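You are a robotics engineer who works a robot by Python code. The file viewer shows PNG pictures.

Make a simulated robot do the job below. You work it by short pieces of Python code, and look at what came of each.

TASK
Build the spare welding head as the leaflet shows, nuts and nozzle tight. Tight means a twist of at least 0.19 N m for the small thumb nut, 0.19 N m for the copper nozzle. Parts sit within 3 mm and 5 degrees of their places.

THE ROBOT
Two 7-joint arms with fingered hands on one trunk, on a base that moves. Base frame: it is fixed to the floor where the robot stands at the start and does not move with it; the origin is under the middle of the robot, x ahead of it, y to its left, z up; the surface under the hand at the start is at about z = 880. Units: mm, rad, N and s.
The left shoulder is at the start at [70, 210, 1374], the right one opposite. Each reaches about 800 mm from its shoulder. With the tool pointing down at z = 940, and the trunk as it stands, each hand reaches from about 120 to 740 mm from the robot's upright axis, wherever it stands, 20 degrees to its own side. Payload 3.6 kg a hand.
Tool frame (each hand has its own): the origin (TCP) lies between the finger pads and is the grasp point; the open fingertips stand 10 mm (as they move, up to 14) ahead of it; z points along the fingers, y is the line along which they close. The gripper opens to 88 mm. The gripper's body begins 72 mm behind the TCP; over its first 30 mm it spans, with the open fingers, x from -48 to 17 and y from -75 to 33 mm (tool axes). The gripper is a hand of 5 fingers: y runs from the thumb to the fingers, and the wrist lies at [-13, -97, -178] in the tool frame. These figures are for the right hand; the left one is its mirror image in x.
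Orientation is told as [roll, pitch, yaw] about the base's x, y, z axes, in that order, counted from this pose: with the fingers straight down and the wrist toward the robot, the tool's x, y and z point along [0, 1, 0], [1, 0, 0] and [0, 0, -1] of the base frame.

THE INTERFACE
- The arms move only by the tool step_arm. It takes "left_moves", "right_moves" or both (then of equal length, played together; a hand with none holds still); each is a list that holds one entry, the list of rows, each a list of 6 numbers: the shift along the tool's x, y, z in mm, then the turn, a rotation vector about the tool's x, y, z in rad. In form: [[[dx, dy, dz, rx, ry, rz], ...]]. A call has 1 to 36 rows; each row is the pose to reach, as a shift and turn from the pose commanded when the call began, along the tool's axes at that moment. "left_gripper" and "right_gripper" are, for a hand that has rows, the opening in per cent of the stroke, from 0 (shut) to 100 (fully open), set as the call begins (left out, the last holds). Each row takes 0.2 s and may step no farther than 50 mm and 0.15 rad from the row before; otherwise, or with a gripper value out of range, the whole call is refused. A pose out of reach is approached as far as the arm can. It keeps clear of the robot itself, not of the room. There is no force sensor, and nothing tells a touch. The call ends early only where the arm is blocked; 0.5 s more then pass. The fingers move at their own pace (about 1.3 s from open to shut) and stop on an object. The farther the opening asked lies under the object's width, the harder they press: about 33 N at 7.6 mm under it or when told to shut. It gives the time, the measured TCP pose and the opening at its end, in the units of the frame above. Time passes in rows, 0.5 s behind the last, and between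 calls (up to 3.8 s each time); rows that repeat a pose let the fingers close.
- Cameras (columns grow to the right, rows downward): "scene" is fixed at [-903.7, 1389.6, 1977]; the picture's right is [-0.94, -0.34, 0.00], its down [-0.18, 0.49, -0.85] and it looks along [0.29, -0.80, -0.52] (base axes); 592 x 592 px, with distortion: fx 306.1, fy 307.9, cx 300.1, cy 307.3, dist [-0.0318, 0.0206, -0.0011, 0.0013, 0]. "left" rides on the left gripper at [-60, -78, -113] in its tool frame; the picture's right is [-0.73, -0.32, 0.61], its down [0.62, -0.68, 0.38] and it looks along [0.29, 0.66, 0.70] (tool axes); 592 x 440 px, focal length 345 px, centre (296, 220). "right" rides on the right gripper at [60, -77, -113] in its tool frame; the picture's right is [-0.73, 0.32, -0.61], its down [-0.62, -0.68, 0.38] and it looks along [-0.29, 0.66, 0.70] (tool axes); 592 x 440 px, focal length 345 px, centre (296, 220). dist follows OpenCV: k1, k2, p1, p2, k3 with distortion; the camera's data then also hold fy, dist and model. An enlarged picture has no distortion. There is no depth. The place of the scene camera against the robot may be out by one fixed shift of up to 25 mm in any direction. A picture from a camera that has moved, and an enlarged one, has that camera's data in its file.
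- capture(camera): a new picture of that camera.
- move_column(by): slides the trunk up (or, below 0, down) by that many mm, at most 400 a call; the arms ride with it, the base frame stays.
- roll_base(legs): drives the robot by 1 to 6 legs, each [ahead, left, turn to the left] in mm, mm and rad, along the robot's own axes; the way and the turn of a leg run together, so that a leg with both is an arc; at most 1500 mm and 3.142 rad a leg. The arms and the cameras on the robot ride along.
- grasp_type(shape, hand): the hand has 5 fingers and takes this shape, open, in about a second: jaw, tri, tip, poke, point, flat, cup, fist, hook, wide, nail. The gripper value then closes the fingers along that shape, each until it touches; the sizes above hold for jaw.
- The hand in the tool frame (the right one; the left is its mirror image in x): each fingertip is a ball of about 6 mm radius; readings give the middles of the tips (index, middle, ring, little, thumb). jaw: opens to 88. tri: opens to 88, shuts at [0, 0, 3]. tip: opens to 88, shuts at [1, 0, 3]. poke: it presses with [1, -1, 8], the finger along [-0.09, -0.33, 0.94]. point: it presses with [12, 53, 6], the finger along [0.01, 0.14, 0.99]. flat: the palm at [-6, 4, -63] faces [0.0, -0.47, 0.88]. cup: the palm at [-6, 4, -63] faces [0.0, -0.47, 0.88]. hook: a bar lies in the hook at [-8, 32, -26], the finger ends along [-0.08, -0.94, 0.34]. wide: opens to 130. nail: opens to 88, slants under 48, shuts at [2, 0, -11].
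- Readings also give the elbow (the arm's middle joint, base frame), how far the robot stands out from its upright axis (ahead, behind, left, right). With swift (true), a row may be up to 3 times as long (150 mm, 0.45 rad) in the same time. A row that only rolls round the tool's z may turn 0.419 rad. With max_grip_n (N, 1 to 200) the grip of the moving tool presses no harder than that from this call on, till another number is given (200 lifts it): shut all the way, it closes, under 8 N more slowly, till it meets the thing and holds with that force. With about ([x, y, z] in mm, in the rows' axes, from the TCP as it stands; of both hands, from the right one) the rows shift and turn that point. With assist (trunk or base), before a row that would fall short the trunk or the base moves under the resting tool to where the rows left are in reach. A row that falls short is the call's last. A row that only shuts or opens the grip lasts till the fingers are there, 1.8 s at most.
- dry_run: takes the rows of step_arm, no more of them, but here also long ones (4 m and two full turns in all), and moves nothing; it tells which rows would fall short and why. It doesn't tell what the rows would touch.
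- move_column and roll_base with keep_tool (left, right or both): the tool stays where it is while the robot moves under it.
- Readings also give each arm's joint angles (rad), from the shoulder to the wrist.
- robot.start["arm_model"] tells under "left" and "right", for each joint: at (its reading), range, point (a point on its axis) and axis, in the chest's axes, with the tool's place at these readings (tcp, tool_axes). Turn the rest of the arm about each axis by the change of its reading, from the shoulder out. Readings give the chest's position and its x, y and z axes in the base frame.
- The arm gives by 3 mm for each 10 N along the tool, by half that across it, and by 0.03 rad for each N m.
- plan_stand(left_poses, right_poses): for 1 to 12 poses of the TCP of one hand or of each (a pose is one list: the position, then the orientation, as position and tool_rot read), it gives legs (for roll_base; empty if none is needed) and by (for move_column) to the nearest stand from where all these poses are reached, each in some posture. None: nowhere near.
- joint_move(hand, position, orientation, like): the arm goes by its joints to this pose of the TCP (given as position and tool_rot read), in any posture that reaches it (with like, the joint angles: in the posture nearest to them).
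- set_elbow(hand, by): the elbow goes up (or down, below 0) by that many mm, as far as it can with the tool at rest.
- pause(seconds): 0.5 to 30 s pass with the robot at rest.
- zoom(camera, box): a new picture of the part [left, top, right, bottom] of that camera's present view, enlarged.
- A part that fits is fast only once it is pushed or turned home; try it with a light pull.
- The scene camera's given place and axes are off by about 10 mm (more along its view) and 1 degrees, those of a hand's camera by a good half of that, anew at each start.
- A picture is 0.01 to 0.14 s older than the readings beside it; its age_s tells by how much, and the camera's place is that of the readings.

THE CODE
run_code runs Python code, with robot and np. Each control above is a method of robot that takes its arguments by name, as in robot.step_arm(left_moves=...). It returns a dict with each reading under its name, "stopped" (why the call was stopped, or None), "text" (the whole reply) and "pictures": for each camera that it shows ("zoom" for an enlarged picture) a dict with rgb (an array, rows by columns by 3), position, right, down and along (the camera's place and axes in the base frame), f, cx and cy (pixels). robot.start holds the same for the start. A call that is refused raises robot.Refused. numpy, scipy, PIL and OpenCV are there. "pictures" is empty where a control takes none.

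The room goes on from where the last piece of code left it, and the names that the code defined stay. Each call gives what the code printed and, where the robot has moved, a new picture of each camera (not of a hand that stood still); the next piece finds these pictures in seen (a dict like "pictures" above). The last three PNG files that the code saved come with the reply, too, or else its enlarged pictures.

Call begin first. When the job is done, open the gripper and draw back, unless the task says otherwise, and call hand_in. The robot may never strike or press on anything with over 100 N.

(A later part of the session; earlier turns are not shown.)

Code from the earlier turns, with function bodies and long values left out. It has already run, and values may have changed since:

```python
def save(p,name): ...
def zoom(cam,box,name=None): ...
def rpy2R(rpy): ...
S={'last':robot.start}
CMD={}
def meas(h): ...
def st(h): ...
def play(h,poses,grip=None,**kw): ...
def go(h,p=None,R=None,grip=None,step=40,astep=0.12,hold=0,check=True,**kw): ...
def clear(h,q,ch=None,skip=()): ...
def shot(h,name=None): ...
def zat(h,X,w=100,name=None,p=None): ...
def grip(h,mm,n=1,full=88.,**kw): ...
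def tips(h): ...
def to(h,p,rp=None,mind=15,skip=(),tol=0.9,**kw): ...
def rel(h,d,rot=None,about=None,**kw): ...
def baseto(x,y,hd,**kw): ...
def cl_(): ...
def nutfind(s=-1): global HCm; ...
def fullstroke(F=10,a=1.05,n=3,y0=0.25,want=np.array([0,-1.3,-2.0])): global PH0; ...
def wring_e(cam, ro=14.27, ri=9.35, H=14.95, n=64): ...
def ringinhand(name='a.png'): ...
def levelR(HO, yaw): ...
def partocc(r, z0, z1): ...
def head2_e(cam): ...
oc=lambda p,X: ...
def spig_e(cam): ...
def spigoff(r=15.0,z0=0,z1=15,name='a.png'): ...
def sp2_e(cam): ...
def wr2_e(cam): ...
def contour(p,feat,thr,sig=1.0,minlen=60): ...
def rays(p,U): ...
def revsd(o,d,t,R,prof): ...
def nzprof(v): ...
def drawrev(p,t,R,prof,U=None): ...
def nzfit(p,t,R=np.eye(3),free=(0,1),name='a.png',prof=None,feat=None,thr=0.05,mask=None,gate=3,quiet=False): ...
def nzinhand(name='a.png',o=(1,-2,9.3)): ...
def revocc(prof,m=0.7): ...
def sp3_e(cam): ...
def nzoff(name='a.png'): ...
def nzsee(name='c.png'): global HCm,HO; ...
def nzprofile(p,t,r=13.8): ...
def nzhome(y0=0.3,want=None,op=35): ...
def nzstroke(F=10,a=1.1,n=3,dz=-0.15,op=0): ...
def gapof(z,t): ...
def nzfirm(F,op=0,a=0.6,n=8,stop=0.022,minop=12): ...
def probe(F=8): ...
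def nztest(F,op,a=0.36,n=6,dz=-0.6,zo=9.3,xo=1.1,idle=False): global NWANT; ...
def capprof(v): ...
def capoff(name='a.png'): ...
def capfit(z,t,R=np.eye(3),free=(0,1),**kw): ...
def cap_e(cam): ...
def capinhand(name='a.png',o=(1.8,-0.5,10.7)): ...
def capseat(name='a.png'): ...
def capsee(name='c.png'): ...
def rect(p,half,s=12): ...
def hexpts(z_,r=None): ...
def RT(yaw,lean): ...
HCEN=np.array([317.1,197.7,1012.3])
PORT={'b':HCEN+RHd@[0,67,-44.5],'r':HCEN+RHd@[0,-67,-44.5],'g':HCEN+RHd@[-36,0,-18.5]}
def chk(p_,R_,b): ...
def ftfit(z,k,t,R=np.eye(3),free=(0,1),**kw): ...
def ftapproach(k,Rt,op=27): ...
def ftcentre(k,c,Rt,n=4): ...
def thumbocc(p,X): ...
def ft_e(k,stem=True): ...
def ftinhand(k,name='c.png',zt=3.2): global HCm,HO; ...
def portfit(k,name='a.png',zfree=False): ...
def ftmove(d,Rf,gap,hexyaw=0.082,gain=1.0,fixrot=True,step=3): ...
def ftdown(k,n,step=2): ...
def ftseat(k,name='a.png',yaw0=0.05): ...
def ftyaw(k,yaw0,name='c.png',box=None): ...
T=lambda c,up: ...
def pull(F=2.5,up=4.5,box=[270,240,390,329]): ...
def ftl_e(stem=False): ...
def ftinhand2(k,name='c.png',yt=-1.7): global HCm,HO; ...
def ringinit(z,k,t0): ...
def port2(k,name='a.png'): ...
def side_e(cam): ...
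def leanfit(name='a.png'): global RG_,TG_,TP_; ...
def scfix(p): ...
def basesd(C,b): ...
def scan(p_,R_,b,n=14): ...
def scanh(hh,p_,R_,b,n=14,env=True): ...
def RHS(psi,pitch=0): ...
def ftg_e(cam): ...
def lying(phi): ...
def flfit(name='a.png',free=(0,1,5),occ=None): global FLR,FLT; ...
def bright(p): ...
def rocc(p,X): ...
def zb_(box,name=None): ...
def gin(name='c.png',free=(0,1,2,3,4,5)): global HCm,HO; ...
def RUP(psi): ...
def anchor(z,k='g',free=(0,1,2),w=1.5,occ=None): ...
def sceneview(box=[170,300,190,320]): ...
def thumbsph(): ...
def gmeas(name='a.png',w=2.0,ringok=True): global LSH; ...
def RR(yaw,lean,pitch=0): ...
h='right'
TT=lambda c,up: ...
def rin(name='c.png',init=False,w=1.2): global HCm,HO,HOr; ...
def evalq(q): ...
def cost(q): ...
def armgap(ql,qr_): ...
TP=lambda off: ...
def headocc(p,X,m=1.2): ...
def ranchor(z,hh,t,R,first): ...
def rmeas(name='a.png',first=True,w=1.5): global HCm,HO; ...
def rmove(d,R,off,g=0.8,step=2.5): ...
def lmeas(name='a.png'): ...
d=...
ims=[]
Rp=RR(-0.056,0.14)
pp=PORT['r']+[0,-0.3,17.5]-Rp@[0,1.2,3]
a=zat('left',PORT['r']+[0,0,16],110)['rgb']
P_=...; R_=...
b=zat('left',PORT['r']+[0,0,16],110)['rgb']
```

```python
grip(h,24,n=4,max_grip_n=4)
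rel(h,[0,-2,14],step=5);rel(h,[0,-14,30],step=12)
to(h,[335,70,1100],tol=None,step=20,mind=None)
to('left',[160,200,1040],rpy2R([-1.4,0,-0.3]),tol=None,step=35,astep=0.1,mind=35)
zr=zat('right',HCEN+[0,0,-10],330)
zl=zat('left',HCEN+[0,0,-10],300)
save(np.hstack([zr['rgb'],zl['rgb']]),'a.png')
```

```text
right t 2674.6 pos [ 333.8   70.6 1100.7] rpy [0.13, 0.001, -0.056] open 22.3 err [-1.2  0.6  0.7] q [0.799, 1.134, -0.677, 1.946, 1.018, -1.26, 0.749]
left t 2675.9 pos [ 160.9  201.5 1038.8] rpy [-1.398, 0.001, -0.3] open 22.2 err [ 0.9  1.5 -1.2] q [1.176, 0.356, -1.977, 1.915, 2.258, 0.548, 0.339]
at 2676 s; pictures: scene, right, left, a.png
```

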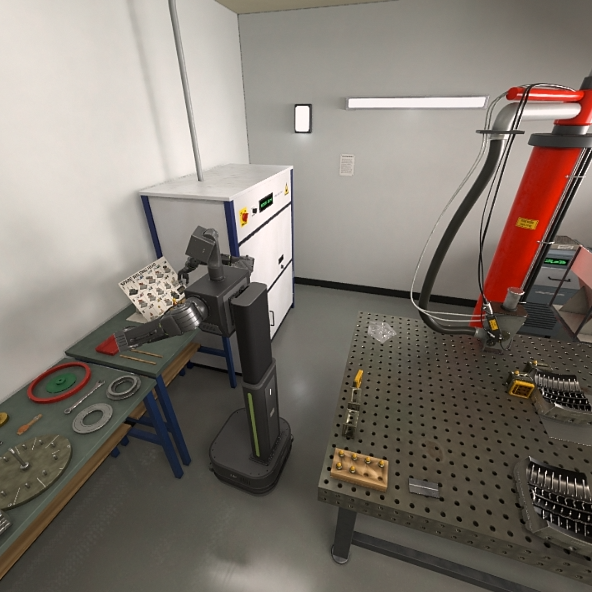

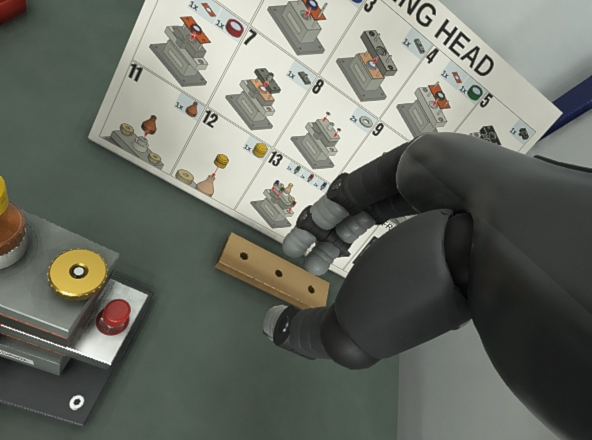

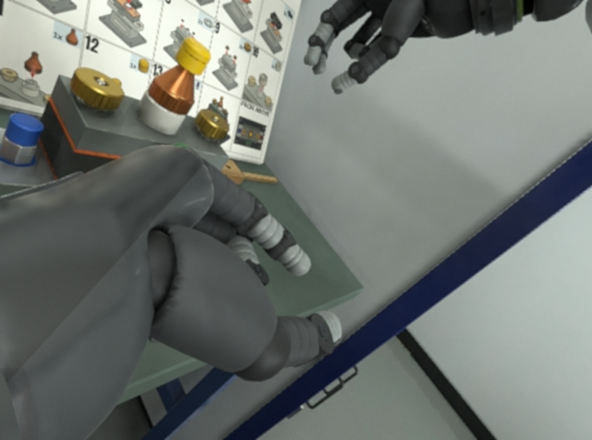

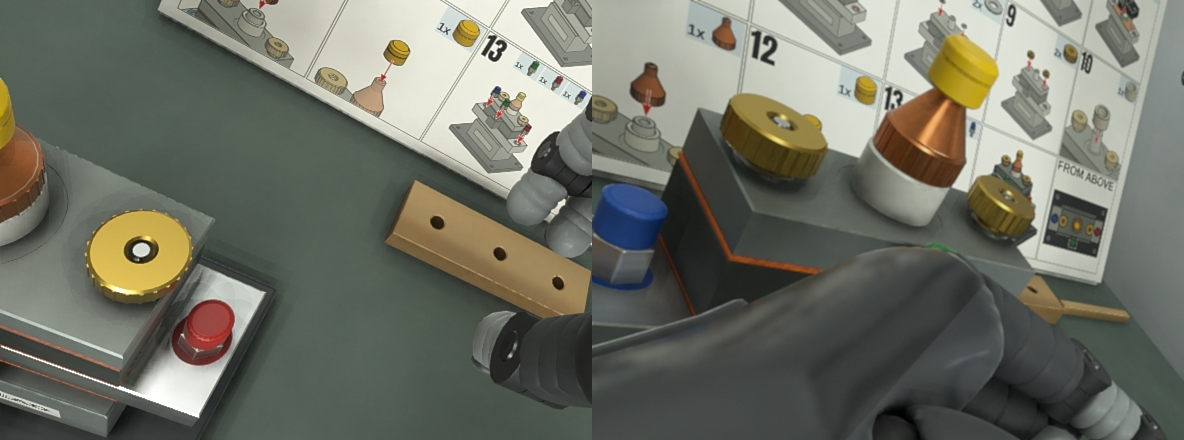

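```python
to('left',[220,340,1130],rpy2R([-1.1,-0.1,-0.5]),tol=None,step=35,astep=0.1,mind=35)
to('left',[230,520,1180],rpy2R([-0.82,-0.19,-0.72]),tol=None,step=35,astep=0.1,mind=35)
to('right',[330,95,1125],RR(0.0,0.45),tol=None,step=20,astep=0.08,mind=35)
p=shot('right');save(p['rgb'],'c.png')
zr=zat('right',HCEN+[0,0,-10],300)
zl=zat('left',HCEN+[0,0,-20],190)
save(np.hstack([zr['rgb'],zl['rgb']]),'a.png')
s1=zoom('scene',[165,296,195,326]);s2=zoom('scene',[60,250,220,410])
save(np.hstack([s1['rgb'],s2['rgb']]),'b.png')
```

```text
left t 2678.4 pos [ 220.2  340.8 1129.4] rpy [-1.099, -0.097, -0.503] open 22.2 err [ 0.2  0.8 -0.6] q [1.466, 0.831, -1.808, 2.063, 2.159, -0.099, 0.368]
left t 2680.2 pos [ 230.3  521.5 1179. ] rpy [-0.818, -0.187, -0.722] open 22.2 err [ 0.3  1.5 -1. ] q [1.279, 1.244, -1.323, 1.96, 2.421, -0.824, -0.197]
right t 2682.2 pos [ 329.7   96.2 1125. ] rpy [0.443, 0.002, 0.001] open 22.3 err [-0.3  1.2  0. ] q [0.698, 1.18, -0.567, 1.899, 1.326, -1.054, 0.681]
at 2682 s; pictures: scene, right, left, c.png, a.png, b.png
```

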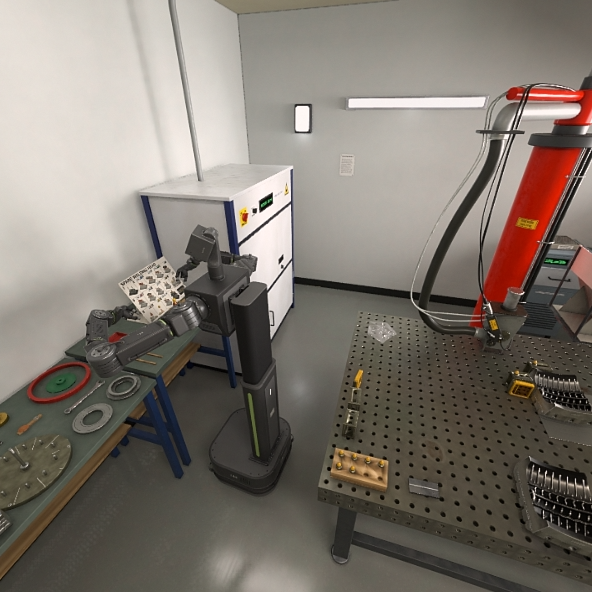

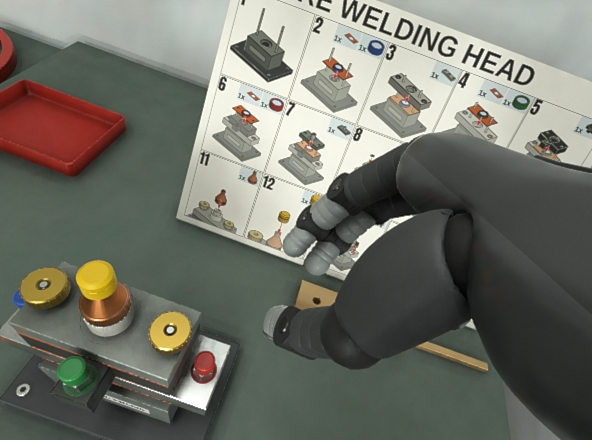

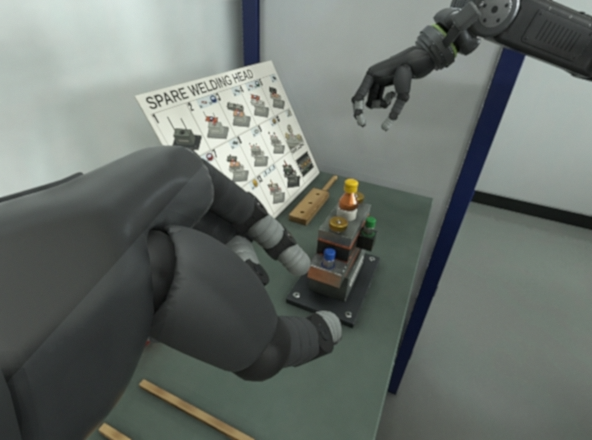

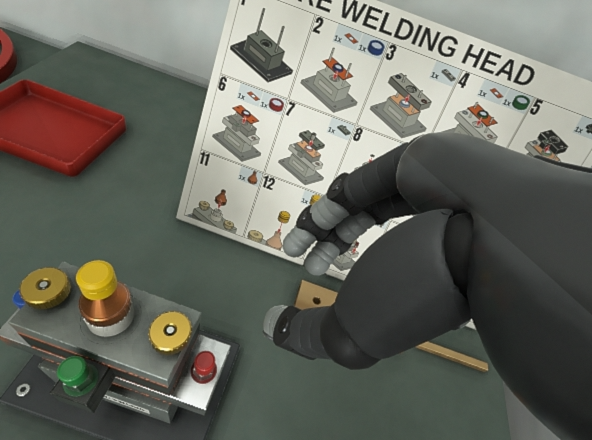

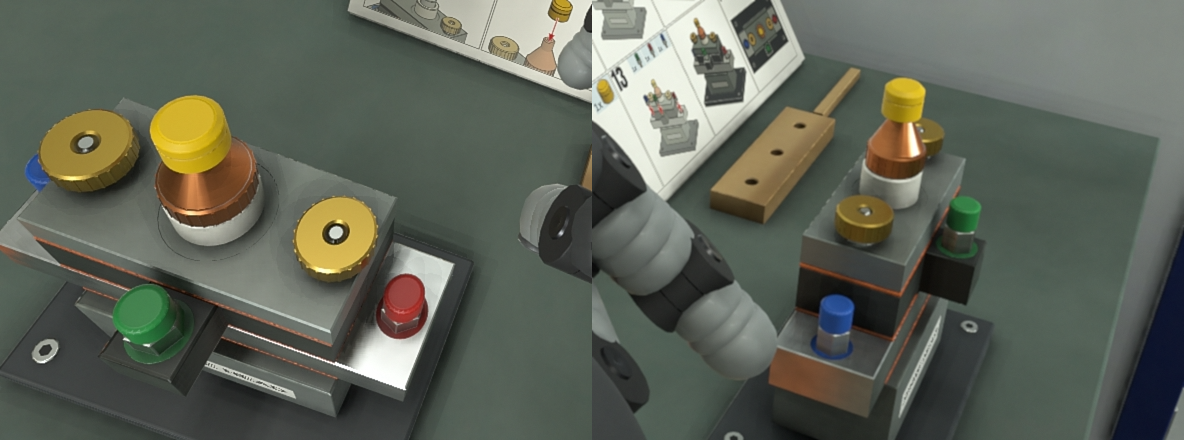

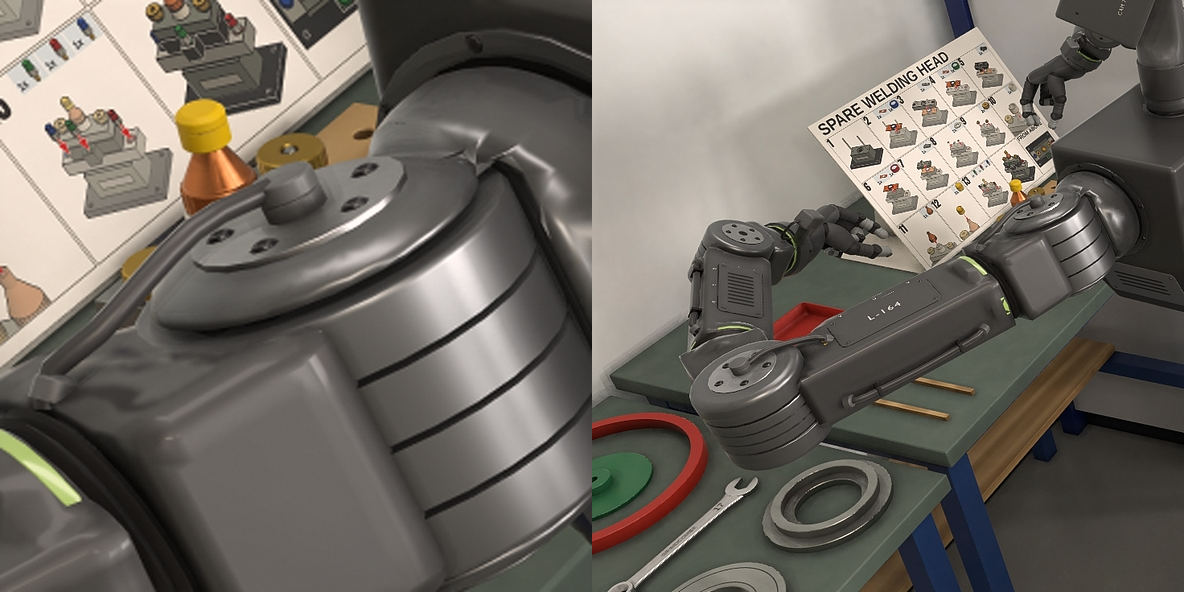

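```python
to('right',[335,70,1160],RR(0.0,0.45),tol=None,step=20,mind=35)
grip('right',88,n=6,max_grip_n=200);grip('left',88,n=6,max_grip_n=200)
baseto(-300,400,0)
st('right');st('left')
print(min(v[0] for v in clear('right',np.array(S['last']['right_joint angles'])).values()),min(v[0] for v in clear('left',np.array(S['last']['left_joint angles'])).values()))
s1=zoom('scene',[165,296,195,326]);s2=zoom('scene',[60,250,220,410])
save(np.hstack([s1['rgb'],s2['rgb']]),'b.png')
```

```text
right t 2683.3 pos [ 334.6   70.6 1160. ] rpy [0.443, 0.002, 0.001] open 22.3 err [-0.4  0.6  0. ] q [0.77, 1.196, -0.527, 1.834, 1.419, -1.136, 0.606]
base [-303.5, 399.0, -0.006] [-297.9, 397.3, 1300.8]
right t 2698.0 pos [ 234.9   90.3 1160.5] rpy [0.443, 0.002, 0.001] open 80.6 err [0. 0. 0.] q [0.766, 1.199, -0.525, 1.836, 1.422, -1.134, 0.604]
left t 2698.0 pos [ 131.2  540.9 1177.7] rpy [-0.823, -0.188, -0.72] open 77.6 err [0. 0. 0.] q [1.279, 1.244, -1.323, 1.96, 2.423, -0.82, -0.195]
128 259
at 2699 s; pictures: scene, right, left, b.png
```

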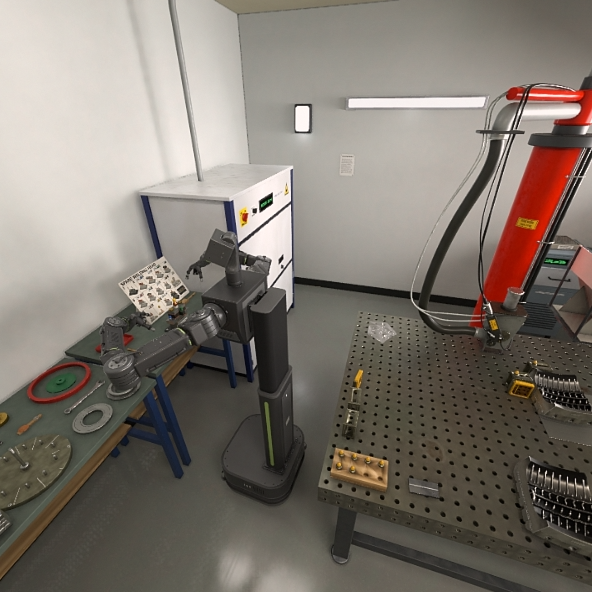

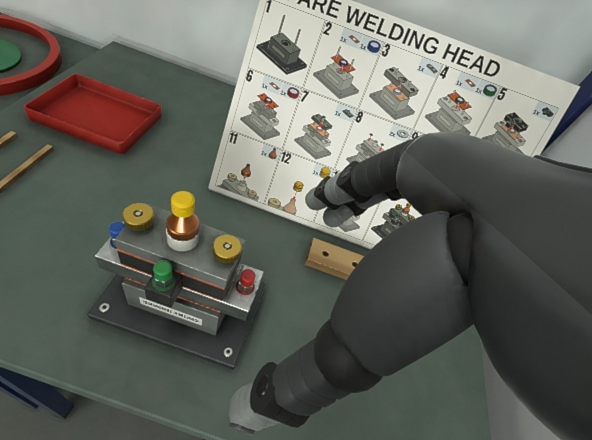

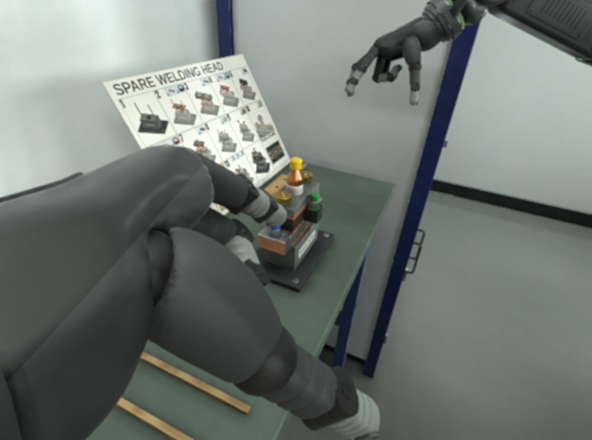

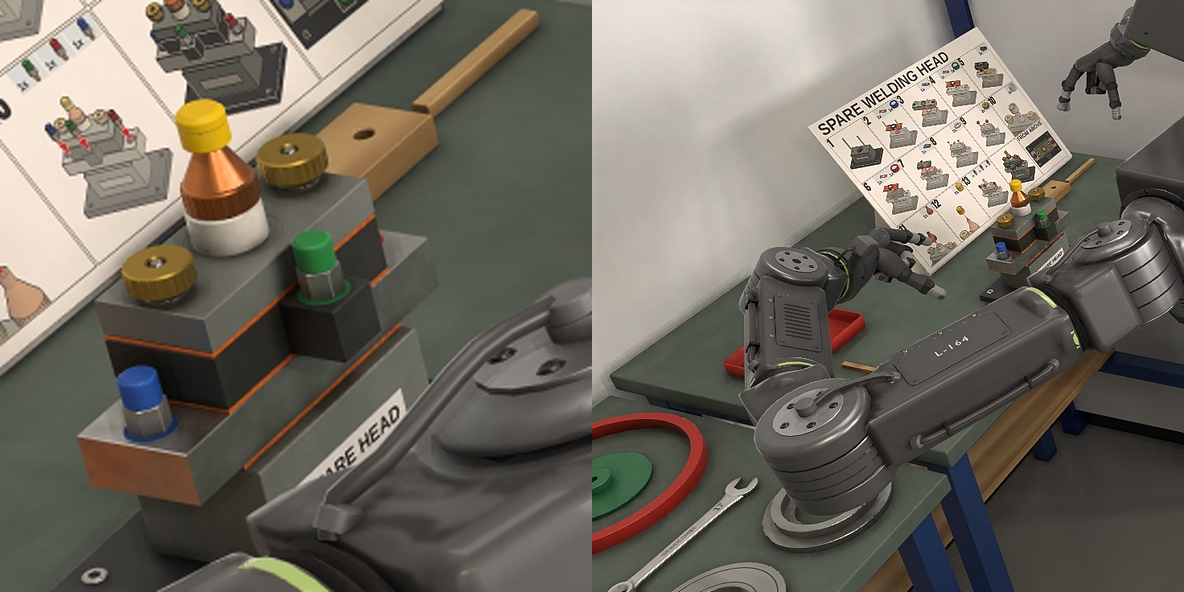

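Request:
hand_in()

```text
Handed in.
```

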